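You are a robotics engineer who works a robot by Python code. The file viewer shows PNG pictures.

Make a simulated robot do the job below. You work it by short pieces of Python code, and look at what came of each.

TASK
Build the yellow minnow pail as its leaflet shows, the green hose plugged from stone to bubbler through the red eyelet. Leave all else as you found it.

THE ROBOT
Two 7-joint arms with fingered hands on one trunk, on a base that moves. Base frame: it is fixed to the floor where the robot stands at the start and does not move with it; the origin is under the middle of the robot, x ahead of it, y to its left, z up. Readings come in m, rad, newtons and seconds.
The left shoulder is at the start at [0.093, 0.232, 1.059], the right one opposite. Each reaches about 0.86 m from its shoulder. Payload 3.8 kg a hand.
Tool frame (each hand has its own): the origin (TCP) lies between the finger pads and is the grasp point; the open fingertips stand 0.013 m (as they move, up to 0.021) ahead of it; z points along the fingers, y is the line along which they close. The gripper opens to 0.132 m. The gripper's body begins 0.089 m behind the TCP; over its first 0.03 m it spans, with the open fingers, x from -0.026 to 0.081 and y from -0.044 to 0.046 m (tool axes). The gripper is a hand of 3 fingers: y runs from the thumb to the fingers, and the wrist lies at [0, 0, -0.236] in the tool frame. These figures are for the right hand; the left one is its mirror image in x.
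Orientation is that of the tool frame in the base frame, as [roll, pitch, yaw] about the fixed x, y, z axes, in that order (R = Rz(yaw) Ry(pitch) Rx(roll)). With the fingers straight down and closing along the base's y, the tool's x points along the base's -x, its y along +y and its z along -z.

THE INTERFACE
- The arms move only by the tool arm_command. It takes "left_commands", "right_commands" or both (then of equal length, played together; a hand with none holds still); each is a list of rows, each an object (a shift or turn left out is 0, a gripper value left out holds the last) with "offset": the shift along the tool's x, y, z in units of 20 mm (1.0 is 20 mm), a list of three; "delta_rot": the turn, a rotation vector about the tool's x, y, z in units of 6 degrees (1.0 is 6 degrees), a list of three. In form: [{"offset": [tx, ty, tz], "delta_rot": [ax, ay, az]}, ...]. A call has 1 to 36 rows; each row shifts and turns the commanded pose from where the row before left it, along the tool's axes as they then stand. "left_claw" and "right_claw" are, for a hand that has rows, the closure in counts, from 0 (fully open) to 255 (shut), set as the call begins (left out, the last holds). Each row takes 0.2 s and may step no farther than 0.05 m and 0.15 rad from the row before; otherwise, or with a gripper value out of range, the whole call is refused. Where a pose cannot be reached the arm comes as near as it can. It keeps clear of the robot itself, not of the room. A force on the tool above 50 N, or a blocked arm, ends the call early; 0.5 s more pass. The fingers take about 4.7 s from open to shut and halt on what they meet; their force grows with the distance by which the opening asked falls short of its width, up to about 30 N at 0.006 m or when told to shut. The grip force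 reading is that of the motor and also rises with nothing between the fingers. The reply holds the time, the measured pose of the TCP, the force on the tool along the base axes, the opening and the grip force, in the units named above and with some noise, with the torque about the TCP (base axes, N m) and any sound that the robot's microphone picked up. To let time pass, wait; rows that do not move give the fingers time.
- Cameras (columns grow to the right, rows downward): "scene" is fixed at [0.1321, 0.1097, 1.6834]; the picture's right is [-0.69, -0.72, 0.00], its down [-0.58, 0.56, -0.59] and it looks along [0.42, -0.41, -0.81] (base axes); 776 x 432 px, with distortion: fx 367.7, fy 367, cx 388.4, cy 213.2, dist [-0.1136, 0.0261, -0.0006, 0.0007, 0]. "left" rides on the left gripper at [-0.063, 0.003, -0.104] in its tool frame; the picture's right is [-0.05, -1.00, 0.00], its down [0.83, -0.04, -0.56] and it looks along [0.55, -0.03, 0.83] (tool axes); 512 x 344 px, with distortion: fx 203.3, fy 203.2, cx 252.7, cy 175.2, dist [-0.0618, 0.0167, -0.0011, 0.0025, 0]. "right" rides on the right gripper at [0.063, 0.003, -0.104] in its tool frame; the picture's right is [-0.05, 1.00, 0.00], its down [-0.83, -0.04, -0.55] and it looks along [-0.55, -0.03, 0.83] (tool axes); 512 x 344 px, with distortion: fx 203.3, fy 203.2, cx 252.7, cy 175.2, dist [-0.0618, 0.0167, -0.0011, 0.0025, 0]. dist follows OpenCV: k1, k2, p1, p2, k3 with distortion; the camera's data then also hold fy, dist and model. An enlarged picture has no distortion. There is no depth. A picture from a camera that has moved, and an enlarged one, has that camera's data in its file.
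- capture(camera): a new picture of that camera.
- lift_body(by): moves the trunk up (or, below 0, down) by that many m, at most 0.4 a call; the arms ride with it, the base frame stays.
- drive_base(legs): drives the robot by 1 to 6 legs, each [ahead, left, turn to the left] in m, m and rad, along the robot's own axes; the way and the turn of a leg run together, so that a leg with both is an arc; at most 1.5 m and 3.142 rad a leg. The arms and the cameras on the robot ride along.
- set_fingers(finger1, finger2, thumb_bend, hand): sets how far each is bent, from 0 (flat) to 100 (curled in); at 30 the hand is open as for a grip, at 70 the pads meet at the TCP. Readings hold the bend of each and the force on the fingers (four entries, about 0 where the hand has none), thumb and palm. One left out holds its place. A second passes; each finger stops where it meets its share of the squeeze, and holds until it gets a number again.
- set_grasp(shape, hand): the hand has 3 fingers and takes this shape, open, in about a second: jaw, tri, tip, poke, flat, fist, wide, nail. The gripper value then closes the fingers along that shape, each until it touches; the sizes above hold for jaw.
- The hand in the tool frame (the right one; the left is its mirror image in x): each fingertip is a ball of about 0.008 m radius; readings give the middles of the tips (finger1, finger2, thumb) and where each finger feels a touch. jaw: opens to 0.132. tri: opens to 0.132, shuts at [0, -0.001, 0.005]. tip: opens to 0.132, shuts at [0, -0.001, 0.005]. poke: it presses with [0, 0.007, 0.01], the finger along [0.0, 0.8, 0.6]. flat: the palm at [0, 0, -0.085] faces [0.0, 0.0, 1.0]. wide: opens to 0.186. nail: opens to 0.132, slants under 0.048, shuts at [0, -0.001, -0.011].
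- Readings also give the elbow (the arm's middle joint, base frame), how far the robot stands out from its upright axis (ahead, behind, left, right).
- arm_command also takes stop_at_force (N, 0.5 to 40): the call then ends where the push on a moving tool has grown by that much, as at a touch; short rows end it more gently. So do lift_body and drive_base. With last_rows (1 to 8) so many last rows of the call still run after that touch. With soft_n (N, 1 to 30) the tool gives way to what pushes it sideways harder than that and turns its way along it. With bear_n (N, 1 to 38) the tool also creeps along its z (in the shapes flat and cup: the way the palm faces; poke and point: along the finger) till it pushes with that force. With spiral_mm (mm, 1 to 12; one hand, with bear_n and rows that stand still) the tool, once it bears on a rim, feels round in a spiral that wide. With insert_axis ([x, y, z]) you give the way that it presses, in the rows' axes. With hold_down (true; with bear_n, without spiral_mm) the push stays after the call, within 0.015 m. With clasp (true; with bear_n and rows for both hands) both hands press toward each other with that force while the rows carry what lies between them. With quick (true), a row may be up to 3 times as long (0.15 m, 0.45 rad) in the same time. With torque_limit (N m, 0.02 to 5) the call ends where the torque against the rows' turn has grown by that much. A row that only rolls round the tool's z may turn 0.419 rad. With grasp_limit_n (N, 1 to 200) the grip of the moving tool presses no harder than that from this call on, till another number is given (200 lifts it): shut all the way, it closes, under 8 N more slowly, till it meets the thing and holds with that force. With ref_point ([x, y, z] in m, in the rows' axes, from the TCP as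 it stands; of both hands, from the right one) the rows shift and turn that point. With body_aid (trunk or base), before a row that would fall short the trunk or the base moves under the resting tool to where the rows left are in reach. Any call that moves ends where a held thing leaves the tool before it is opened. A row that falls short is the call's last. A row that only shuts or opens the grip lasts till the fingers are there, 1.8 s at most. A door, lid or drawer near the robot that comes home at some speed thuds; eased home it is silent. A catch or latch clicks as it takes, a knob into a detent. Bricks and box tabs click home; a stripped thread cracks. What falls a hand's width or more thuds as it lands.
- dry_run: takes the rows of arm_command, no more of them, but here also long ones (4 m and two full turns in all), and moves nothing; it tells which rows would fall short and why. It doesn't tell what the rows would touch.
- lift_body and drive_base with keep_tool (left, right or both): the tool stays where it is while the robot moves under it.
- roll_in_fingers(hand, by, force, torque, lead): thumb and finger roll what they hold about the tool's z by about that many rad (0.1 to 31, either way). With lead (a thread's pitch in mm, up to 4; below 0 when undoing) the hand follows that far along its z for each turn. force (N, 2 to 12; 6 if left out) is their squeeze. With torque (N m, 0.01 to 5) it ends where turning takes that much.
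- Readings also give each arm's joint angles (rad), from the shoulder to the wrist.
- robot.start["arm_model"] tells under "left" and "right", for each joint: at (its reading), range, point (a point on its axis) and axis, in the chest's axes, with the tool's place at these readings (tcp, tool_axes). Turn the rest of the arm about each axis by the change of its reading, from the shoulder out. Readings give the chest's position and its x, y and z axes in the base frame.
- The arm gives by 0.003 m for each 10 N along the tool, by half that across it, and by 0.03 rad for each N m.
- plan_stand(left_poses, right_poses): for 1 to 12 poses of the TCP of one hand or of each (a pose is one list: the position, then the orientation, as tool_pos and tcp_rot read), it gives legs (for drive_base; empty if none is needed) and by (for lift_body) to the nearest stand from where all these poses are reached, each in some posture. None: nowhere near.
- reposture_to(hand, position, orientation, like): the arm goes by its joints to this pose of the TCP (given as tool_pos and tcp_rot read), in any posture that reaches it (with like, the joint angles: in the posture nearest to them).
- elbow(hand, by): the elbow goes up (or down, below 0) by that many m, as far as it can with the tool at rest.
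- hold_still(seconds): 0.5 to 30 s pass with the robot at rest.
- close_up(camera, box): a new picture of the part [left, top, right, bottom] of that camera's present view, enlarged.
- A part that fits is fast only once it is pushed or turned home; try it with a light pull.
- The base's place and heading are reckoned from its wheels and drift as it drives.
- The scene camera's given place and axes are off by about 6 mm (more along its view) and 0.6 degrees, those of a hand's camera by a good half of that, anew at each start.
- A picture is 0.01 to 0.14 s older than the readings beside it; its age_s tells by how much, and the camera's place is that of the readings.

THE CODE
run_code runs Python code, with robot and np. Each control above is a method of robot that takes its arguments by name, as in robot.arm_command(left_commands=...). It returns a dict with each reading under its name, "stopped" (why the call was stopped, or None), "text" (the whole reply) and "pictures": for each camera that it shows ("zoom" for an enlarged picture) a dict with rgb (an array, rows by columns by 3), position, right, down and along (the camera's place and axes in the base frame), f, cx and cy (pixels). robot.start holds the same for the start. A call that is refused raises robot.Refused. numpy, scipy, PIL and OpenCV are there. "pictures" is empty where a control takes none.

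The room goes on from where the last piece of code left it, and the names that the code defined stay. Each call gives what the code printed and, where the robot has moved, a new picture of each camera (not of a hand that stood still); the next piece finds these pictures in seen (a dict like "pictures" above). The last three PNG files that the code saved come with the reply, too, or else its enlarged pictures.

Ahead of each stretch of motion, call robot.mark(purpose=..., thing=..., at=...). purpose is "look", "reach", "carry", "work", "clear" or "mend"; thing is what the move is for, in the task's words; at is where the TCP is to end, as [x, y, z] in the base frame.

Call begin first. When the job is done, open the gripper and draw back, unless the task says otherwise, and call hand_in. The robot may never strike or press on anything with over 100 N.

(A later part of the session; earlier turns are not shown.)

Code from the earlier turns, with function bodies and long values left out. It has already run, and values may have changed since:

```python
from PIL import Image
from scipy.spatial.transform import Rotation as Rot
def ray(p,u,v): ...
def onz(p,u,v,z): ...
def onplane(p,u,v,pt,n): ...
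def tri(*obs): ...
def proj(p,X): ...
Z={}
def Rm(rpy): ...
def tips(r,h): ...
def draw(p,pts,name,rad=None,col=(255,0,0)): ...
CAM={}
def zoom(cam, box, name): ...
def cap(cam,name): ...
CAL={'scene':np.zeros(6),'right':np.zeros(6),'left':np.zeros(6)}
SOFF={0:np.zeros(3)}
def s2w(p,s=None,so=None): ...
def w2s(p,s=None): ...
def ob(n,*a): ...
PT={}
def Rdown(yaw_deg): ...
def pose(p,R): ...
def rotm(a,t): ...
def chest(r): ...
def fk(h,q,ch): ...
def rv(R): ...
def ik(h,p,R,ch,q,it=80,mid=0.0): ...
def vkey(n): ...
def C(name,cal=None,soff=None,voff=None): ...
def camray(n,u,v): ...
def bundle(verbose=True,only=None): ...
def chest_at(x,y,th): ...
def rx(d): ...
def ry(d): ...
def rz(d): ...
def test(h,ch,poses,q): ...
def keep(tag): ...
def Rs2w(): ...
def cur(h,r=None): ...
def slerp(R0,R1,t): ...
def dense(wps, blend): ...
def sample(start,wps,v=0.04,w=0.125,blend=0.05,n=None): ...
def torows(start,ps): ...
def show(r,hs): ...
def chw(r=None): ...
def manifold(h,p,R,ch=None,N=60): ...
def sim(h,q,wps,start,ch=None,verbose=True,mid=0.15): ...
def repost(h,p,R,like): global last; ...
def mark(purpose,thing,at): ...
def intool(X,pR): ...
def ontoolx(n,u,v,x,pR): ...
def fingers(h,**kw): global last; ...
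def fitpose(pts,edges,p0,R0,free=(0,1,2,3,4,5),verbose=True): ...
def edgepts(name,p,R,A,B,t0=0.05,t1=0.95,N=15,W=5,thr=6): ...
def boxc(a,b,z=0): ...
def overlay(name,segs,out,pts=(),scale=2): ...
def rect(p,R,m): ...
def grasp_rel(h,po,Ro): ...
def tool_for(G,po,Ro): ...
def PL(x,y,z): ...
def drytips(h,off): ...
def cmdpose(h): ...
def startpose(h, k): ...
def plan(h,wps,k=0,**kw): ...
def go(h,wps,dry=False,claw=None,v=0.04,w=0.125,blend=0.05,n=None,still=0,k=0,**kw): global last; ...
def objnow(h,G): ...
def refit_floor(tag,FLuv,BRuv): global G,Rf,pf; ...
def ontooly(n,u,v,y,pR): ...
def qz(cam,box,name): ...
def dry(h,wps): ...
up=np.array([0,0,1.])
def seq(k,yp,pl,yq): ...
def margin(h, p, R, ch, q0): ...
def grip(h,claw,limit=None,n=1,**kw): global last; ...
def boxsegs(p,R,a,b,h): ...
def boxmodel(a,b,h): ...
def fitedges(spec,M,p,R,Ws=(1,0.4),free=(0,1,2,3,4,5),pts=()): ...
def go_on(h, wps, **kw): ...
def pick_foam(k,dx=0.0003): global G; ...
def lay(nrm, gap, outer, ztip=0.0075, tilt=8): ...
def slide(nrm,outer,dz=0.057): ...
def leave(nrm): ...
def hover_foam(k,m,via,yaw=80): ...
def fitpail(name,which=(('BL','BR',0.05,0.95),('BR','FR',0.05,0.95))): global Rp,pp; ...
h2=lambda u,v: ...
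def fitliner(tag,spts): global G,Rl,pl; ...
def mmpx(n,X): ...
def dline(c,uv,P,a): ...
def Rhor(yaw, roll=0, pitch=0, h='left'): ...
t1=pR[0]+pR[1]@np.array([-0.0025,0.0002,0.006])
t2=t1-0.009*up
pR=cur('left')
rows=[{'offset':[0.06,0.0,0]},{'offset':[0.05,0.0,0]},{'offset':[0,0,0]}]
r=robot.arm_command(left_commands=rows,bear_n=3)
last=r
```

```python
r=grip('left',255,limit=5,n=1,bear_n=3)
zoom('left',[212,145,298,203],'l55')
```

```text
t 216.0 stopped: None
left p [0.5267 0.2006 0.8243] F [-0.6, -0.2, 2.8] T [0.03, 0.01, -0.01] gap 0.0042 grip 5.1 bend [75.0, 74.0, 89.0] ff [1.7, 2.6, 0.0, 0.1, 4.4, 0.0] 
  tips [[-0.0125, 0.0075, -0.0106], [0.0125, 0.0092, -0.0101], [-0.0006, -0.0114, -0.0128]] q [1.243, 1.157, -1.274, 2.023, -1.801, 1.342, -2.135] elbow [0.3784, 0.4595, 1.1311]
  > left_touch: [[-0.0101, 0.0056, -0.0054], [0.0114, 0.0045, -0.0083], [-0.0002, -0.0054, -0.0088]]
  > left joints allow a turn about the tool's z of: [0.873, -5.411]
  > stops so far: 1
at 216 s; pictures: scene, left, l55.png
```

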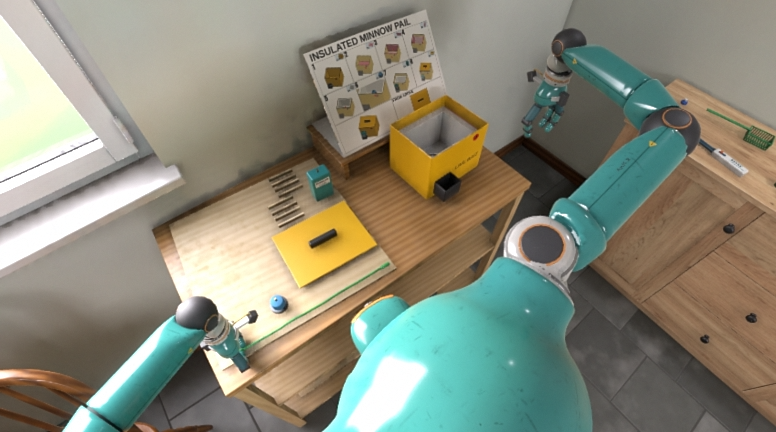

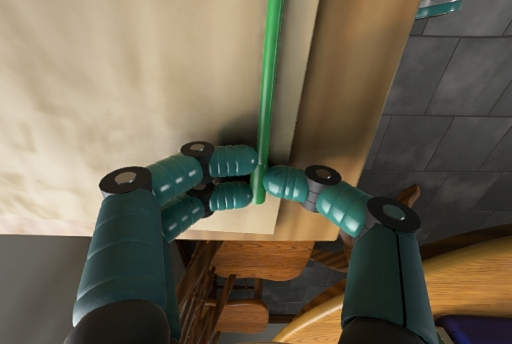

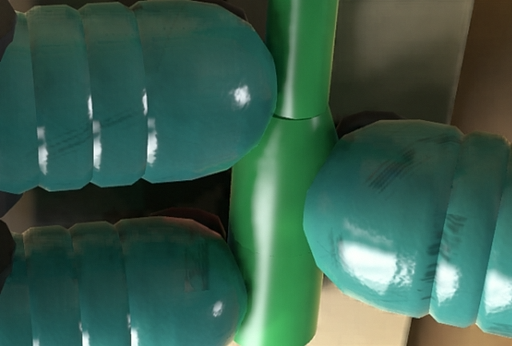

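```python
stn=PT['stnip'].copy()
mark('carry','green hose',[stn[0],stn[1],stn[2]+0.03])
p,R=cur('left')
r=go('left',[(p+0.03*up,R)],v=0.008,k=0)
zoom('left',[212,150,298,208],'l56')
```

```text
t 217.7 stopped: None
left p [0.5266 0.2002 0.8534] F [0.4, 0.5, -0.9] T [0.01, 0.02, 0.02] gap 0.003 grip 4.7 bend [74.0, 74.0, 88.0] ff [0.6, 1.6, 0.1, 0.0, 3.5, 0.0] 
  tips [[-0.0125, 0.0075, -0.0106], [0.0125, 0.0092, -0.0101], [-0.0006, -0.0114, -0.0128]] q [1.286, 1.183, -1.241, 2.051, -1.742, 1.388, -2.133] elbow [0.3768, 0.4599, 1.1457]
  > left_touch: [[-0.009, 0.0023, -0.0082], [0.011, 0.003, -0.0077], [0.0, -0.0051, -0.0091]]
  > left joints allow a turn about the tool's z of: [0.873, -5.236]
  > stops so far: 1
  err mm [-0.1042 -0.3989 -0.9   ] deg [ 0.0173  0.1133 -0.0005] track [-0.1042 -0.3989 -0.9   ]
at 218 s; pictures: scene, left, l56.png
```

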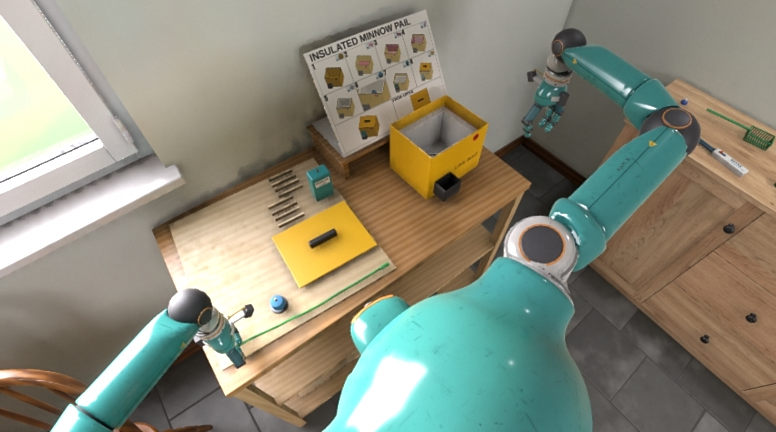

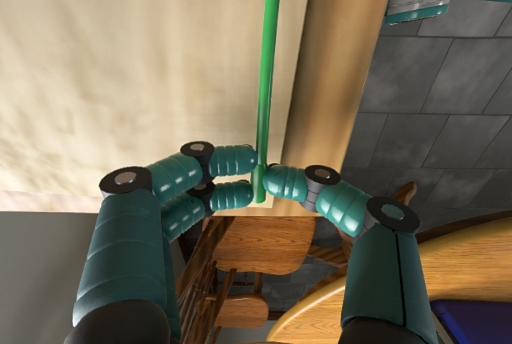

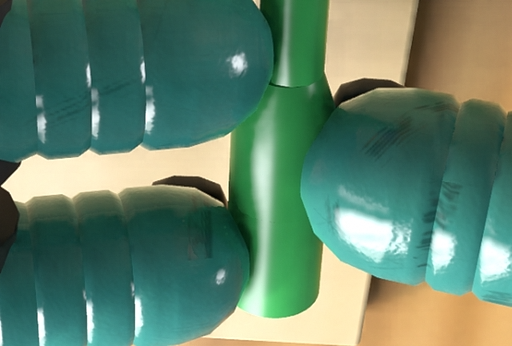

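```python
print([j['range'] for j in robot.start['arm_model']['left']['joints']] if 'joints' in robot.start['arm_model']['left'] else robot.start['arm_model']['left'])
p,R=cur('left')
for yaw in (-110,-100,-90,-80,-70,-60,-50):
    Rt=Rhor(yaw)
    pt=stn+0.02*up-Rt@np.array([0.0205,-0.0025,-0.006])
    wps=[(p+np.array([0.01,-0.04,0.07]),Rhor((yaw-99)/2,0,45)),(pt+0.01*up,Rt),(pt-0.032*up,Rt)]
    print(yaw);print(sim('left',np.array(last['left_joint angles']),wps,(p,R),chw()))
```

```text
{'at': [2.45411, 0.82764, -0.93427, 1.73486, -0.99885, 2.00434, 0.10542], 'range': [[-1.15192, 2.96706], [-0.40143, 2.56563], [-2.56563, 2.56563], [0.03491, 2.51327], [-2.86234, 2.86234], [-2.00713, 2.00713], [-3.00197, 3.00197]], 'point': [[0.02, 0.1739, 0.0], [0.0329, 0.2322, 0.0345], [0.086, 0.2597, 0.1106], [0.2037, 0.298, 0.3016], [0.1912, 0.2162, 0.3572], [0.1327, 0.0335, 0.4218], [0.1597, 0.0335, 0.3739]], 'axis': [[0.0, -0.9553, -0.2955], [-0.7728, -0.1875, 0.6063], [-0.5483, -0.2837, -0.7867], [0.8114, -0.4081, -0.4184], [0.2892, 0.9024, -0.3193], [0.8662, -0.1047, 0.4885], [-0.4912, 0.0001, 0.871]], 'slides': [False, False, False, False, False, False, False], 'tcp': [0.2488, 0.0335, 0.2159], 'tool_axes': [[-0.871, -0.0004, -0.4912], [-0.0003, 1.0, -0.0003], [0.4912, -0.0001, -0.871]], 'P': array([[0.02  , 0.1739, 0.    ],
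       [0.0329, 0.2322, 0.0345],
       [0.086 , 0.2597, 0.1106],
       [0.2037, 0.298 , 0.3016],
       [0.1912, 0.2162, 0.3572],
       [0.1327, 0.0335, 0.4218],
       [0.1597, 0.0335, 0.3739]]), 'A': array([[ 0.    , -0.9553, -0.2955],
       [-0.7728, -0.1875,  0.6063],
       [-0.5483, -0.2837, -0.7867],
       [ 0.8114, -0.4081, -0.4184],
       [ 0.2892,  0.9024, -0.3193],
       [ 0.8662, -0.1047,  0.4885],
       [-0.4912,  0.0001,  0.871 ]]), 'rg': array([[-1.1519,  2.9671],
       [-0.4014,  2.5656],
       [-2.5656,  2.5656],
       [ 0.0349,  2.5133],
       [-2.8623,  2.8623],
       [-2.0071,  2.0071],
       [-3.002 ,  3.002 ]]), 'q0': array([ 2.4541,  0.8276, -0.9343,  1.7349, -0.9989,  2.0043,  0.1054]), 'T': array([0.2488, 0.0335, 0.2159]), 'RT': array([[-0.871 , -0.0003,  0.4912],
       [-0.0004,  1.    , -0.0001],
       [-0.4912, -0.0003, -0.871 ]])}
-110
   [0.537 0.16  0.923] [ 1.    1.27 -0.88  1.78 -0.98  1.19 -2.88] 0.0 elbow [0.33 0.49 1.12]
   [0.558 0.061 0.92 ] [ 0.71  0.27  0.1   1.19 -1.3   1.89 -3.  ] 0.0 elbow [0.34 0.28 0.91]
   [0.558 0.061 0.878] [ 0.69  0.14  0.29  1.17 -1.54  2.   -3.  ] 0.0174 elbow [0.33 0.25 0.9 ]
([array([ 0.9988,  1.2717, -0.8791,  1.7785, -0.9808,  1.1903, -2.8754]), array([ 0.7079,  0.2697,  0.0968,  1.1943, -1.303 ,  1.8931, -2.999 ]), array([ 0.687 ,  0.1393,  0.2861,  1.1746, -1.5372,  2.0041, -2.999 ])], np.float64(0.017417937051459307))
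-100
   [0.537 0.16  0.923] [ 0.97  1.31 -0.88  1.83 -0.99  1.1  -2.8 ] 0.0 elbow [0.32 0.5  1.13]
   [0.559 0.061 0.92 ] [ 0.58  0.43 -0.1   1.39 -1.12  1.56 -3.  ] 0.0 elbow [0.3  0.34 0.9 ]
   [0.559 0.061 0.878] [ 0.61  0.02  0.44  1.29 -1.66  1.99 -3.  ] 0.011 elbow [0.3  0.22 0.88]
([array([ 0.9746,  1.3129, -0.8789,  1.8349, -0.9903,  1.103 , -2.8046]), array([ 0.5805,  0.4295, -0.0955,  1.3857, -1.1184,  1.5621, -2.9954]), array([ 0.6147,  0.0241,  0.4416,  1.2933, -1.6613,  1.9867, -2.999 ])], np.float64(0.010987131382917435))
-90
   [0.537 0.16  0.923] [ 0.95  1.35 -0.88  1.89 -1.01  1.01 -2.73] 0.0 elbow [0.31 0.51 1.13]
   [0.56  0.061 0.92 ] [ 0.47  0.52 -0.17  1.56 -1.06  1.29 -2.99] 0.0 elbow [0.27 0.37 0.9 ]
   [0.56  0.061 0.878] [ 0.47  0.15  0.22  1.44 -1.47  1.67 -3.  ] 0.0 elbow [0.26 0.26 0.86]
([array([ 0.9533,  1.3534, -0.8823,  1.8917, -1.0067,  1.0139, -2.7282]), array([ 0.4687,  0.5217, -0.1713,  1.5592, -1.0601,  1.2882, -2.986 ]), array([ 0.4663,  0.1489,  0.224 ,  1.4392, -1.4662,  1.6709, -2.999 ])], np.float64(3.464999698805561e-05))
-80
   [0.537 0.16  0.923] [ 0.94  1.39 -0.89  1.95 -1.03  0.92 -2.64] 0.0 elbow [0.3  0.51 1.14]
   [0.561 0.062 0.92 ] [ 0.37  0.6  -0.23  1.72 -1.04  1.02 -2.98] 0.0 elbow [0.24 0.39 0.9 ]
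   [0.561 0.062 0.878] [ 0.33  0.32 -0.    1.6  -1.29  1.29 -3.  ] 0.0 elbow [0.22 0.32 0.86]
([array([ 0.936 ,  1.3929, -0.8898,  1.9487, -1.0325,  0.9237, -2.6435]), array([ 0.3678,  0.5971, -0.231 ,  1.7172, -1.0406,  1.0153, -2.9771]), array([ 0.3284,  0.3197, -0.0018,  1.5981, -1.2946,  1.2889, -2.997 ])], np.float64(1.4998445524056385e-07))
-70
   [0.537 0.16  0.923] [ 0.92  1.43 -0.9   2.01 -1.07  0.83 -2.55] 0.0 elbow [0.3  0.52 1.15]
   [0.562 0.063 0.92 ] [ 0.28  0.66 -0.3   1.86 -1.05  0.73 -2.96] 0.0 elbow [0.21 0.41 0.91]
   [0.562 0.063 0.878] [ 0.22  0.41 -0.12  1.74 -1.25  0.98 -2.99] 0.0 elbow [0.19 0.35 0.87]
([array([ 0.9236,  1.4308, -0.9024,  2.0058, -1.0709,  0.8336, -2.5471]), array([ 0.2834,  0.6647, -0.2972,  1.8599, -1.0482,  0.732 , -2.9645]), array([ 0.2246,  0.4059, -0.1157,  1.7402, -1.2524,  0.9846, -2.9911])], np.float64(2.5295020483354797e-07))
-60
   [0.537 0.16  0.923] [ 0.92  1.47 -0.92  2.06 -1.13  0.75 -2.43] 0.0 elbow [0.29 0.52 1.16]
   [0.563 0.063 0.92 ] [ 0.21  0.68 -0.34  1.98 -1.17  0.48 -2.88] 0.0 elbow [0.19 0.42 0.91]
   [0.563 0.063 0.878] [ 0.15  0.48 -0.23  1.86 -1.25  0.67 -2.98] 0.0 elbow [0.16 0.37 0.87]
([array([ 0.9171,  1.4663, -0.9204,  2.0625, -1.1269,  0.7452, -2.4337]), array([ 0.2071,  0.6825, -0.3413,  1.9849, -1.1697,  0.4795, -2.8791]), array([ 0.1454,  0.4825, -0.2285,  1.8636, -1.2464,  0.6738, -2.9821])], np.float64(5.881360675557e-07))
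-50
   [0.537 0.16  0.923] [ 0.92  1.5  -0.95  2.12 -1.21  0.66 -2.3 ] 0.0 elbow [0.28 0.52 1.16]
   [0.564 0.064 0.92 ] [ 0.53  1.1  -0.99  2.11 -1.56 -0.34 -2.29] 0.0 elbow [0.26 0.49 1.01]
   [0.564 0.064 0.878] [ 0.53  1.04 -1.05  1.99 -1.8  -0.39 -2.09] 0.0 elbow [0.26 0.48 1.  ]
([array([ 0.9188,  1.4991, -0.9461,  2.1189, -1.207 ,  0.6608, -2.2965]), array([ 0.5333,  1.0973, -0.9884,  2.1088, -1.5563, -0.3353, -2.2858]), array([ 0.5254,  1.0377, -1.0526,  1.9874, -1.8007, -0.3885, -2.0931])], np.float64(6.174227886200478e-06))
at 218 s; pictures: none, as the robot has not moved
```

```python
cA=np.array([0.0205,-0.0025,-0.0065])
for yaw in (-90,-80,-70,-60,-50,-40,-30):
    Rt=Rhor(yaw)
    pt=stn+0.02*up-Rt@cA
    wps=[(p+np.array([0.01,-0.04,0.07]),Rhor((yaw-99)/2,0,45)),(pt+0.01*up,Rt),(pt-0.034*up,Rt)]
    print(yaw);go('left',wps,dry=True,v=0.03,w=0.11)
    sim('left',np.array(last['left_joint angles']),wps,(p,R),chw(),mid=0.0)
```

```text
-90
17 rows every row is in reach
left fingertips at the last pose, as now bent (base frame): [[0.565, 0.076, 0.888], [0.566, 0.076, 0.864], [0.545, 0.077, 0.876]]
   [0.537 0.16  0.923] [ 0.99  1.37 -0.93  1.89 -0.98  0.99 -2.74] 0.0 elbow [0.32 0.51 1.14]
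   [0.56  0.061 0.92 ] [ 0.47  0.55 -0.2   1.56 -1.03  1.26 -3.  ] 0.0001 elbow [0.27 0.37 0.9 ]
   [0.56  0.061 0.876] [ 0.49  0.07  0.33  1.44 -1.56  1.76 -3.  ] 0.0002 elbow [0.27 0.24 0.86]
-80
17 rows every row is in reach
left fingertips at the last pose, as now bent (base frame): [[0.564, 0.078, 0.888], [0.565, 0.079, 0.864], [0.545, 0.076, 0.876]]
   [0.537 0.16  0.923] [ 0.96  1.4  -0.92  1.95 -1.02  0.91 -2.65] 0.0 elbow [0.31 0.51 1.15]
   [0.561 0.061 0.92 ] [ 0.38  0.63 -0.27  1.72 -1.    0.98 -3.  ] 0.0001 elbow [0.24 0.4  0.91]
   [0.561 0.061 0.876] [ 0.33  0.31  0.01  1.59 -1.31  1.3  -3.  ] 0.0001 elbow [0.22 0.31 0.86]
-70
18 rows every row is in reach
left fingertips at the last pose, as now bent (base frame): [[0.563, 0.08, 0.888], [0.564, 0.08, 0.864], [0.544, 0.074, 0.876]]
   [0.537 0.16  0.923] [ 0.94  1.44 -0.92  2.01 -1.06  0.82 -2.55] 0.0 elbow [0.3  0.52 1.15]
   [0.562 0.062 0.92 ] [ 0.3   0.7  -0.34  1.86 -0.99  0.69 -3.  ] 0.0001 elbow [0.22 0.42 0.92]
   [0.562 0.062 0.876] [ 0.23  0.41 -0.12  1.73 -1.25  0.98 -3.  ] 0.0001 elbow [0.19 0.35 0.87]
-60
18 rows every row is in reach
left fingertips at the last pose, as now bent (base frame): [[0.562, 0.081, 0.888], [0.562, 0.082, 0.864], [0.544, 0.072, 0.876]]
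   [0.537 0.16  0.923] [ 0.92  1.47 -0.93  2.06 -1.12  0.74 -2.44] 0.0 elbow [0.29 0.52 1.16]
   [0.563 0.063 0.92 ] [ 0.25  0.78 -0.43  1.99 -1.    0.38 -3.  ] 0.0001 elbow [0.2  0.44 0.93]
   [0.563 0.063 0.876] [ 0.15  0.49 -0.24  1.86 -1.23  0.66 -3.  ] 0.0001 elbow [0.16 0.37 0.88]
-50
19 rows every row is in reach
left fingertips at the last pose, as now bent (base frame): [[0.56, 0.082, 0.888], [0.561, 0.083, 0.864], [0.544, 0.07, 0.876]]
   [0.537 0.16  0.923] [ 0.92  1.5  -0.94  2.12 -1.21  0.66 -2.3 ] 0.0 elbow [0.28 0.52 1.16]
   [0.564 0.064 0.92 ] [ 0.45  1.04 -0.87  2.1  -1.59 -0.24 -2.29] 0.0001 elbow [0.25 0.48 0.99]
   [0.564 0.064 0.876] [ 0.46  1.   -0.97  1.98 -1.89 -0.33 -2.04] 0.0001 elbow [0.25 0.47 0.98]
-40
19 rows every row is in reach
left fingertips at the last pose, as now bent (base frame): [[0.558, 0.083, 0.888], [0.559, 0.084, 0.864], [0.545, 0.068, 0.876]]
   [0.537 0.16  0.923] [ 0.91  1.52 -0.96  2.17 -1.33  0.59 -2.12] 0.0 elbow [0.28 0.52 1.17]
   [0.564 0.065 0.92 ] [ 0.11  0.63 -0.46  2.17 -2.81  0.17 -1.4 ] 0.0001 elbow [0.15 0.4  0.9 ]
   [0.564 0.065 0.876] [ 0.1   0.62 -0.52  2.04 -2.82  0.03 -1.42] 0.0001 elbow [0.15 0.4  0.89]
-30
20 rows every row is in reach
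left fingertips at the last pose, as now bent (base frame): [[0.556, 0.083, 0.888], [0.557, 0.084, 0.864], [0.545, 0.066, 0.876]]
   [0.537 0.16  0.923] [ 0.91  1.54 -0.98  2.23 -1.48  0.54 -1.91] 0.0 elbow [0.27 0.53 1.17]
   [0.565 0.066 0.92 ] [-0.02  0.33 -0.37  2.21 -2.86  0.3  -1.62] 0.0001 elbow [0.1  0.32 0.86]
   [0.565 0.066 0.876] [-0.03  0.35 -0.41  2.08 -2.85  0.15 -1.64] 0.0001 elbow [0.1  0.33 0.86]
at 218 s; pictures: scene
```

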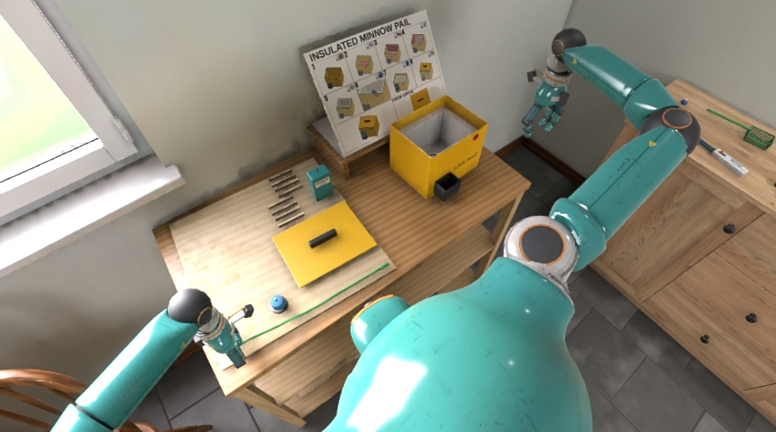

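```python
p,R=cur('left')
yawS=-68
RS=Rhor(yawS)
pt=stn+0.014*up-RS@cA
wps=[(p+np.array([0.012,-0.05,0.07]),Rhor((yawS-99)/2,0,45)),(pt+0.02*up,RS),(pt,RS)]
r=go('left',wps,v=0.02,w=0.10,blend=0.02,grasp_limit_n=10)
cap('left','L57');zoom('left',[212,160,298,218],'l57')
print(proj(C('L57'),stn))
```

```text
t 221.9 stopped: None
left p [0.5652 0.0624 0.9047] F [-0.8, 0.3, -0.7] T [-0.01, 0.0, -0.01] gap 0.003 grip 5.2 bend [74.0, 74.0, 88.0] ff [0.8, 2.2, 0.0, 0.0, 4.0, 0.0] 
  tips [[-0.0125, 0.0075, -0.0106], [0.0125, 0.0092, -0.0101], [-0.0006, -0.0114, -0.0128]] q [0.26, 0.641, -0.311, 1.838, -1.045, 0.702, -3.018] elbow [0.1951, 0.4055, 0.9039]
  > left_touch: [[-0.0087, 0.002, -0.0093], [0.0106, 0.003, -0.0088], [-0.001, -0.0048, -0.0083]]
  > left joints allow a turn about the tool's z of: [0.0, -6.283]
  > stops so far: 1
  err mm [2.5962 0.0645 0.972 ] deg [-0.0426 -0.0937  0.1919] track [2.5962 0.0645 0.972 ]
[258.4208 219.8875]
at 222 s; pictures: scene, left, L57.png, l57.png
```

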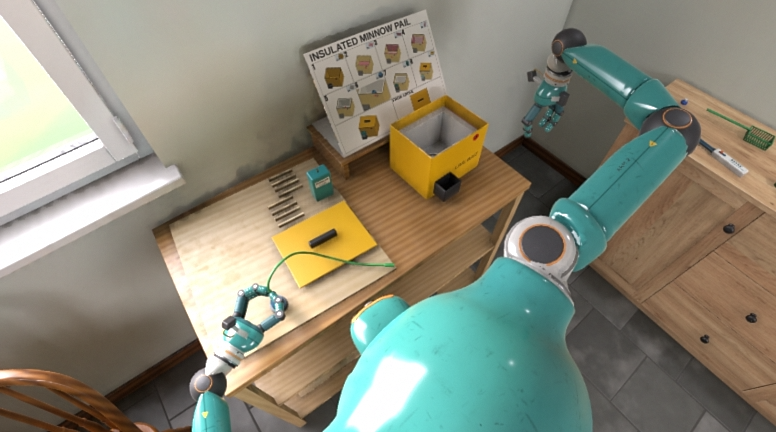

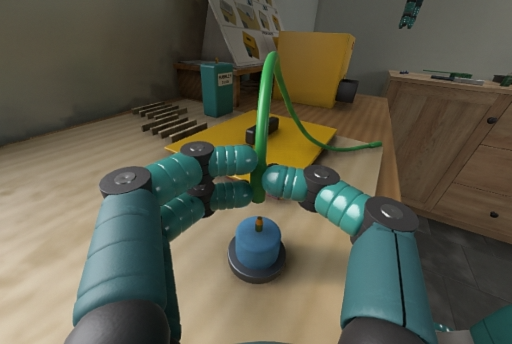

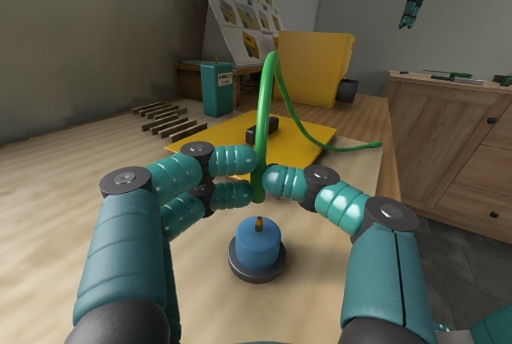

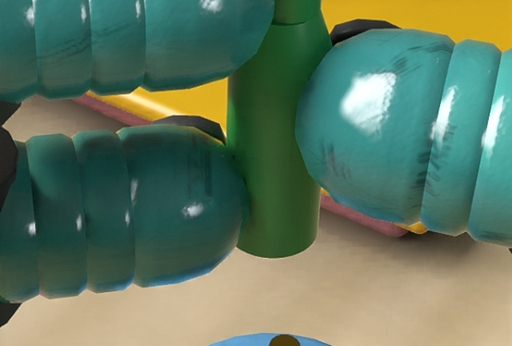

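```python
zoom('left',[216,180,302,238],'l58')
zoom('left',[200,205,320,286],'l58b')
u,v=proj(C('S50'),stn);print(u,v)
zoom('scene',[u-40,v-25,u+40,v+20],'s58')
```

```text
275.1503115983198 298.6666812597041
at 222 s; pictures: l58.png, l58b.png, s58.png
```

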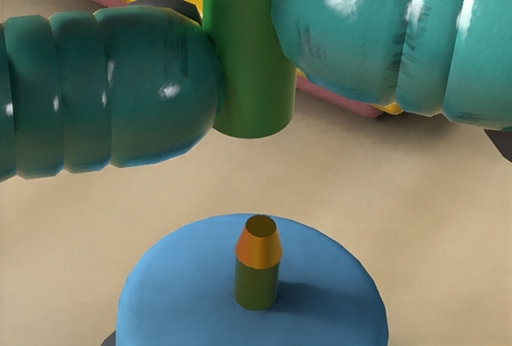

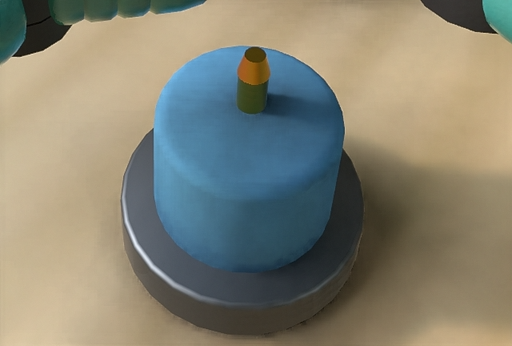

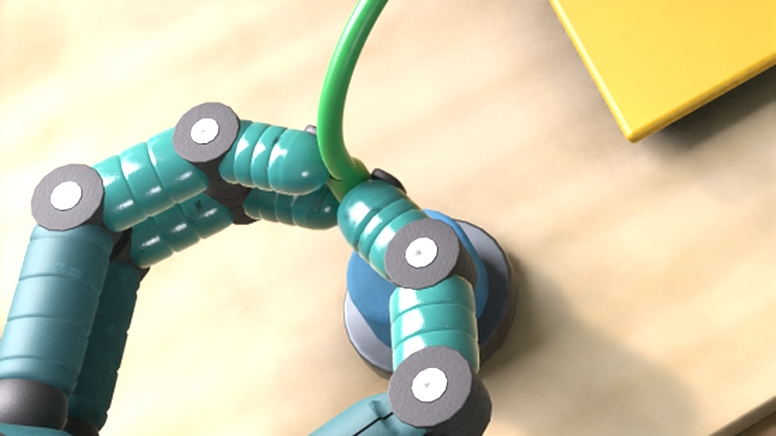

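```python
from scipy.ndimage import map_coordinates, gaussian_filter
from scipy.optimize import least_squares
def circpts(c,r,ang,ax=(np.array([1.,0,0]),np.array([0,1.,0]))):
    a=np.radians(ang);return np.array(c)+r*(np.outer(np.cos(a),ax[0])+np.outer(np.sin(a),ax[1]))
def snap(name,uv,nrm,W=4,sig=0.7):
    im=gaussian_filter(Z[name]['rgb'].astype(float),(sig,sig,0));out=[]
    t=np.arange(-W,W+0.01,0.1)
    for (u,v),n in zip(uv,nrm):
        pr=np.array([map_coordinates(im[...,k],[v+t*n[1],u+t*n[0]],order=3,mode='nearest') for k in range(3)])
        g=np.linalg.norm(np.gradient(pr,axis=1),axis=0);i=np.argmax(g);out.append((u+t[i]*n[0],v+t[i]*n[1]))
    return np.array(out)
def snapc(name,uv,c,W=4):
    uv=np.array(uv,float);n=uv-np.array(c);n/=np.linalg.norm(n,axis=1)[:,None];return snap(name,uv,n,W)
def fitcirc(name,uv,z):
    X=np.array([onz(C(name),u,v,z)[:2] for u,v in uv])
    s=least_squares(lambda a:1000*(np.linalg.norm(X-a[:2],axis=1)-a[2]),np.r_[X.mean(0),0.02],loss='soft_l1',f_scale=0.15)
    return s.x,np.round(s.fun,2)
def crop(name,box,sc,out,pts=()):
    im=Image.fromarray(Z[name]['rgb']).crop(box).resize(((box[2]-box[0])*sc,(box[3]-box[1])*sc),Image.BICUBIC)
    from PIL import ImageDraw
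    d=ImageDraw.Draw(im)
    for u,v in pts:
        x,y=(u+0.5-box[0])*sc,(v+0.5-box[1])*sc;d.ellipse([x-1.5,y-1.5,x+1.5,y+1.5],fill=(255,0,0))
    im.save(out+'.png')
crop('s58',(300,140,540,400),4,'c1')
crop('l58b',(100,30,390,345),3,'c2')
pR=cur('left')
print(1000*intool(onz(C('l58'),260.5,225.5,0.8692),pR),onz(C('l58'),260.5,225.5,0.8692),stn)
for uv in ((254.5,110),(215,112),(294,110)):
    print(1000*intool(onplane(C('l58'),*uv,pR[0]+pR[1][:,2]*-0.0065,pR[1][:,2]),pR))
print(1000*intool(onplane(C('l58'),253,138,pR[0]+pR[1][:,2]*-0.0114,pR[1][:,2]),pR))
```

```text
[35.4852 -5.8572 -5.8324] [0.5576 0.0655 0.8692] [0.5578 0.0674 0.8692]
[18.3076 -4.0717 -6.5   ]
[18.7622 -0.0503 -6.5   ]
[18.1198 -8.1057 -6.5   ]
[ 17.7528  -3.7603 -11.4   ]
at 222 s; pictures: c1.png, c2.png
```

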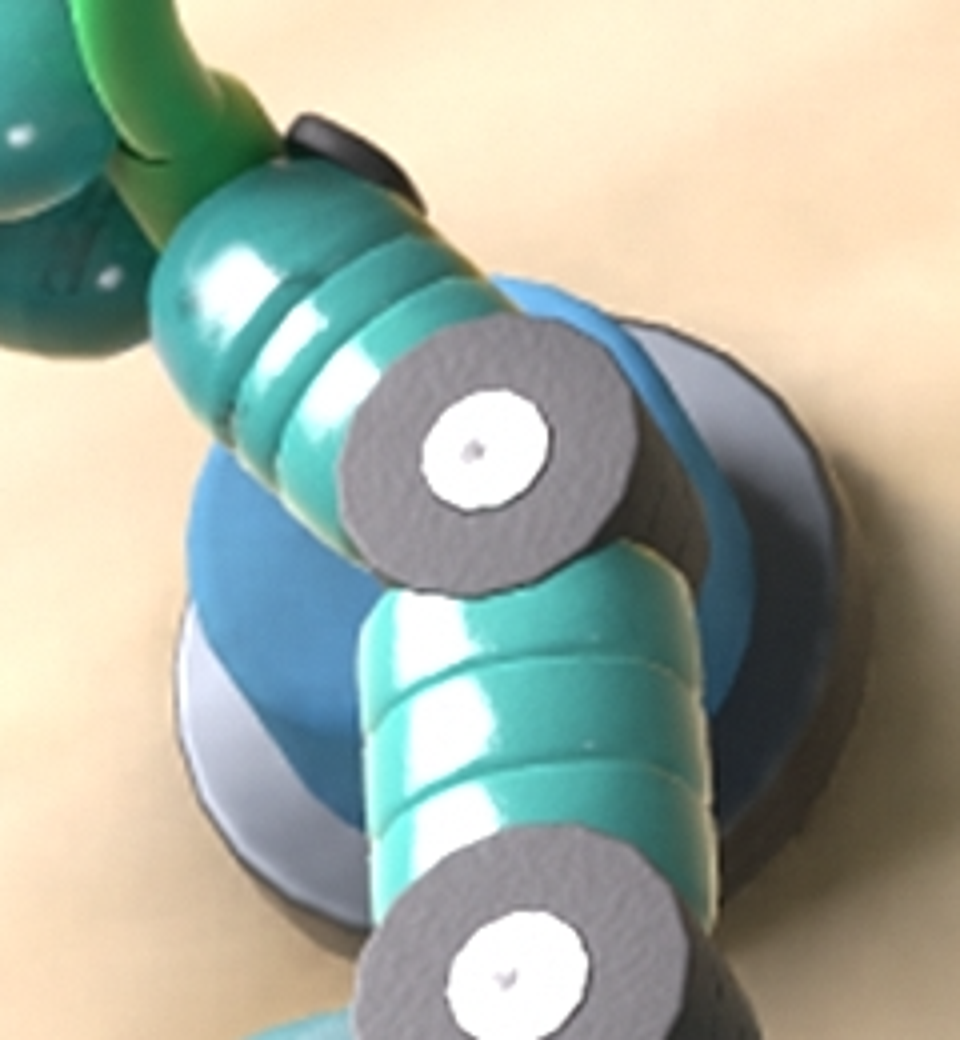

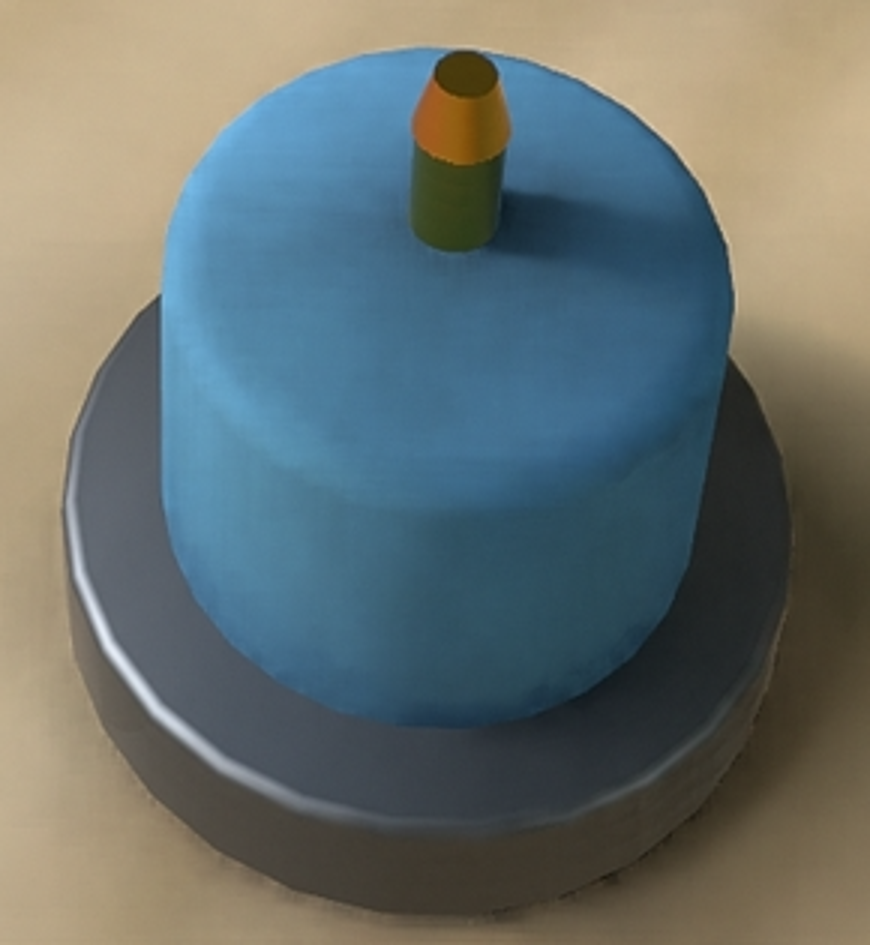

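```python
ms=[]
for i in range(6):
    r=robot.capture(camera='left');z=r['pictures']['left']
    if 'left_tool_pos' in r:
        pp_,RR_=np.array(r['left_tool_pos']),Rot.from_euler('xyz',r['left_tcp_rot']).as_matrix()
        print(r['time'],pp_,r['left_tcp_rot'],z['position'],RR_.T@(z['position']-pp_),RR_.T@z['along'],RR_.T@z['right'])
    else: print(r.keys(),z['position'],z['along'])
print(last['left_tool_pos'],last['left_tcp_rot'])
for n in ('L57','l57','l58','l58b'): print(n,Z[n]['position'],Z[n]['along'])
print(CAL,SOFF[3])
pp_,RR_=np.array(last['left_tool_pos']),Rot.from_euler('xyz',last['left_tcp_rot']).as_matrix()
print(RR_.T@(z['position']-pp_),RR_.T@z['along'],RR_.T@z['right'])
```

```text
dict_keys(['stopped', 'text', 'taken', 'pictures']) [0.5241 0.1629 0.9668] [ 0.2956 -0.7797 -0.552 ]
dict_keys(['stopped', 'text', 'taken', 'pictures']) [0.5241 0.1629 0.9668] [ 0.2956 -0.7797 -0.552 ]
dict_keys(['stopped', 'text', 'taken', 'pictures']) [0.5241 0.1629 0.9668] [ 0.2956 -0.7797 -0.552 ]
dict_keys(['stopped', 'text', 'taken', 'pictures']) [0.5241 0.1629 0.9668] [ 0.2956 -0.7797 -0.552 ]
dict_keys(['stopped', 'text', 'taken', 'pictures']) [0.5241 0.1629 0.9668] [ 0.2956 -0.7797 -0.552 ]
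dict_keys(['stopped', 'text', 'taken', 'pictures']) [0.5241 0.1629 0.9668] [ 0.2956 -0.7797 -0.552 ]
[0.5619, 0.0674, 0.9047] [0.758, 1.569, -0.415]
L57 [0.5241 0.1629 0.9668] [ 0.2956 -0.7797 -0.552 ]
l57 [0.5241 0.1629 0.9668] [ 0.2956 -0.7797 -0.552 ]
l58 [0.5241 0.1629 0.9668] [ 0.2956 -0.7797 -0.552 ]
l58b [0.5241 0.1629 0.9668] [ 0.2956 -0.7797 -0.552 ]
{'scene': array([ 0.0051,  0.0058,  0.0014,  0.0011, -0.0021, -0.0018]), 'right': array([-0.0025, -0.0004, -0.004 , -0.0034, -0.0023,  0.0056]), 'left': array([-0.0013, -0.0005,  0.0024, -0.0029, -0.0026,  0.0007])} [-0.0006 -0.0049 -0.0105]
[-0.0622  0.0022 -0.1026] [ 0.553  -0.0302  0.8326] [-0.0497 -0.9988 -0.0031]
at 222 s; pictures: none, as the robot has not moved
```

```python
def CT(name,pR=None):
    # camera in the tool frame (or in the world for a given tool pose), from the nominal mount + calibration
    p=dict(Z[name]);h=CAM[name];c=CAL[h]
    if h=='left': pos=np.array([-0.063,0.003,-0.104]);al=np.array([0.553,-0.030,0.8326]);ri=np.array([-0.0497,-0.9988,-0.003])
    else: pos=np.array([0.063,0.003,-0.104]);al=np.array([-0.553,-0.030,0.8326]);ri=np.array([-0.0497,0.9988,0.003])
    al/=np.linalg.norm(al);ri-=al*(ri@al);ri/=np.linalg.norm(ri);R=np.array([ri,np.cross(al,ri),al]).T
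    th=np.linalg.norm(c[3:]);pos=pos+R@c[:3];R=R@rotm(c[3:]/th,th)
    if pR is not None: pos=pR[0]+pR[1]@pos;R=pR[1]@R
    p['position']=pos;p['right'],p['down'],p['along']=R.T;p['R']=R
    return p
ex,ey,ez=np.eye(3)
print('l54 tip top',1000*onz(CT('l54'),248,294,-0.0028-0.0098),'l',1000*onz(CT('l54'),204,268,-0.0077),'r',1000*onz(CT('l54'),296,272,-0.0077))
print('l54 junction',1000*onz(CT('l54'),232,38,-0.0077),1000*onz(CT('l54'),306,46,-0.0077))
print('l58 tip top',1000*onz(CT('l58'),250,138,-0.0114),'r',1000*onz(CT('l58'),294,110,-0.0065))
cp=cmdpose('left');print(cp[0],cur('left')[0])
X=onz(CT('l58',cp),260.5,225.5,0.8692);print(X,1000*intool(X,cp))
# stone circles in the hand view
def from_crop(pts,box,sc): return [((x)/sc+box[0]-0.5,(y)/sc+box[1]-0.5) for x,y in pts]
bb=from_crop([(88,712),(125,775),(200,845),(290,892),(400,912),(500,908),(590,880),(680,820),(745,735)],(100,30),3)
bt=from_crop([(155,300),(105,365),(72,450),(62,520),(792,530),(778,440),(735,360)],(100,30),3)
bl=from_crop([(170,545),(205,612),(260,668),(335,708),(430,728),(520,715),(600,680),(665,615),(690,555)],(100,30),3)
def fitc(cam,uv,z):
    X=np.array([onz(cam,u,v,z)[:2] for u,v in uv])
    s=least_squares(lambda a:1000*(np.linalg.norm(X-a[:2],axis=1)-a[2]),np.r_[X.mean(0),0.02])
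    return s.x,np.round(s.fun,2)
cam=CT('l58b',cp)
print('base bottom',fitc(cam,bb,0.8275))
for z in (0.833,0.834,0.835,0.836): print(z,'top',fitc(cam,bt,z-0.0005)[0],'blue foot',fitc(cam,bl,z)[0])
for z in (0.856,0.857,0.858): print(z,onz(CT('l58',cp),256,294,z))
# scene
sb=from_crop([(180,625),(175,700),(195,775),(630,317),(700,342),(770,390),(820,465)],(300,140),4)
for z in (0.834,0.835): print('scene base',z,fitc(C('s58'),sb,z))
sj=from_crop([(170,110)],(300,140),4)
print('scene junction',onz(C('s58'),*sj[0],cp[0][2]+0.007),'model',cp[0]+cp[1]@np.array([-0.007,-0.003,-0.0065]))
```

```text
l54 tip top [ 18.1909  -0.2172 -12.6   ] l [19.2628  4.2212 -7.7   ] r [19.3613 -5.2405 -7.7   ]
l54 junction [-7.9838  2.5141 -7.7   ] [-7.4664 -4.2016 -7.7   ]
l58 tip top [ 18.2306  -2.7735 -11.4   ] r [18.5239 -7.476  -6.5   ]
[0.5629 0.0617 0.9038] [0.5652 0.0624 0.9047]
[0.5555 0.0665 0.8692] [34.6045 -5.0451 -7.3292]
base bottom (array([0.5559, 0.0665, 0.0222]), array([-0.12,  0.06,  0.09,  0.1 , -0.1 , -0.04, -0.03, -0.01,  0.05]))
0.833 top [0.5558 0.0651 0.0222] blue foot [0.5561 0.0647 0.0164]
0.834 top [0.5556 0.0658 0.0221] blue foot [0.5559 0.0654 0.0163]
0.835 top [0.5554 0.0665 0.0219] blue foot [0.5556 0.0661 0.0161]
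0.836 top [0.5552 0.0672 0.0217] blue foot [0.5554 0.0668 0.016 ]
0.856 [0.5558 0.0647 0.856 ]
0.857 [0.5556 0.0655 0.857 ]
0.858 [0.5553 0.0664 0.858 ]
scene base 0.834 (array([0.5589, 0.0673, 0.0216]), array([ 0.03,  0.08, -0.1 , -0.  , -0.09,  0.04,  0.04]))
scene base 0.835 (array([0.5584, 0.0674, 0.0216]), array([ 0.03,  0.08, -0.1 , -0.  , -0.09,  0.04,  0.04]))
scene junction [0.5616 0.0678 0.9108] model [0.5577 0.0666 0.9108]
at 222 s; pictures: scene
```

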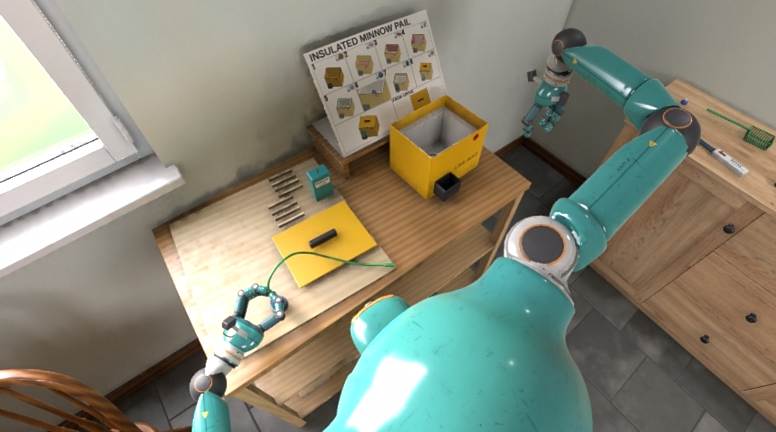

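```python
cp=cmdpose('left')
mark('work','green hose onto the stone',cp[0]-0.027*up)
t=cp[0]+cp[1]@np.array([0.014,-0.0025,-0.0009])
r=go('left',[(t,cp[1])],v=0.004,claw=255,grasp_limit_n=14)
zoom('left',[216,170,302,228],'l59');zoom('scene',[235,273,315,318],'s59')
```

```text
t 223.4 stopped: None
left p [0.5603 0.0605 0.8892] F [-0.1, -0.3, 0.0] T [0.02, 0.01, 0.01] gap 0.0029 grip 5.7 bend [74.0, 74.0, 88.0] ff [1.0, 2.0, 0.0, 0.1, 4.0, 0.0] 
  tips [[-0.0125, 0.0075, -0.0106], [0.0109, 0.0093, -0.0104], [-0.0006, -0.0114, -0.0128]] q [0.229, 0.55, -0.248, 1.806, -1.129, 0.785, -3.012] elbow [0.1864, 0.3846, 0.886]
  > left_touch: [[-0.0091, 0.0017, -0.0088], [0.0106, 0.0036, -0.0087], [0.0, -0.0047, -0.0088]]
  > left joints allow a turn about the tool's z of: [0.0, -6.283]
  > stops so far: 1
  err mm [ 0.078  -1.0391 -0.6082] deg [ 0.     -0.2708 -0.0026] track [ 0.078  -1.0391 -0.6082]
at 223 s; pictures: scene, left, l59.png, s59.png
```

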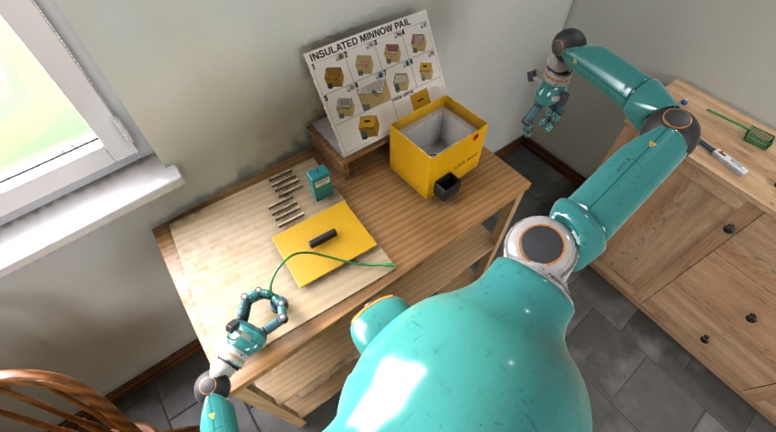

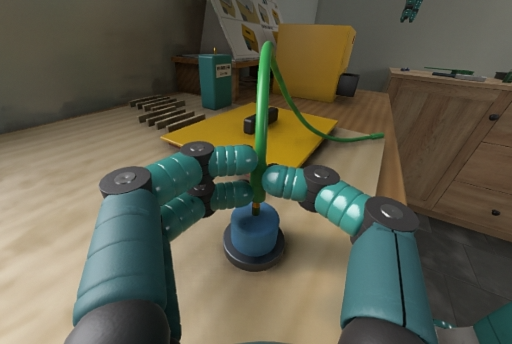

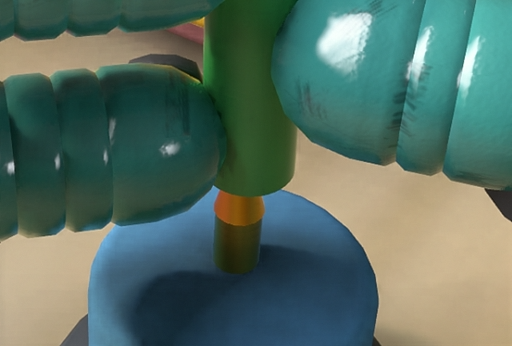

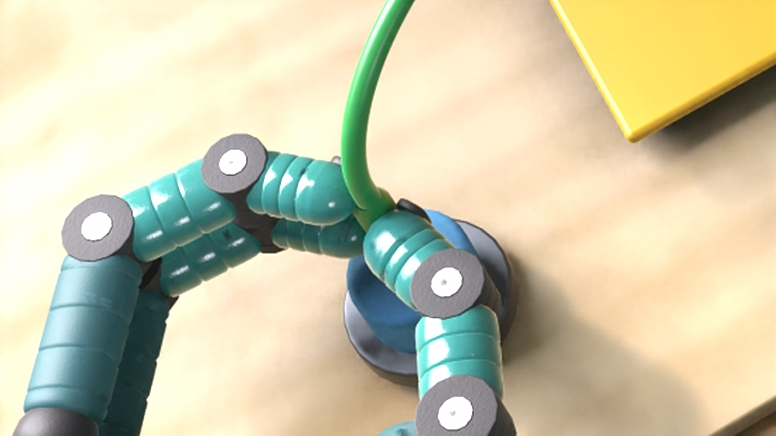

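```python
cp=cmdpose('left')
zoom('left',[200,195,320,276],'l59b')
crop('l59b',(90,20,390,345),3,'c2')
crop('l59',(170,120,330,290),5,'c1')
# thumb cap shift in the scene view
a=onz(C('s58'),421,252,0.9038+0.009);b=onz(C('s59'),446,282,0.8898+0.009);print('scene shift',1000*(b-a),1000*cp[1].T@(b-a))
```

```text
scene shift [ -3.4133  -0.861  -14.    ] [13.9983 -3.4914 -0.4992]
at 223 s; pictures: scene, l59b.png, c2.png, c1.png
```

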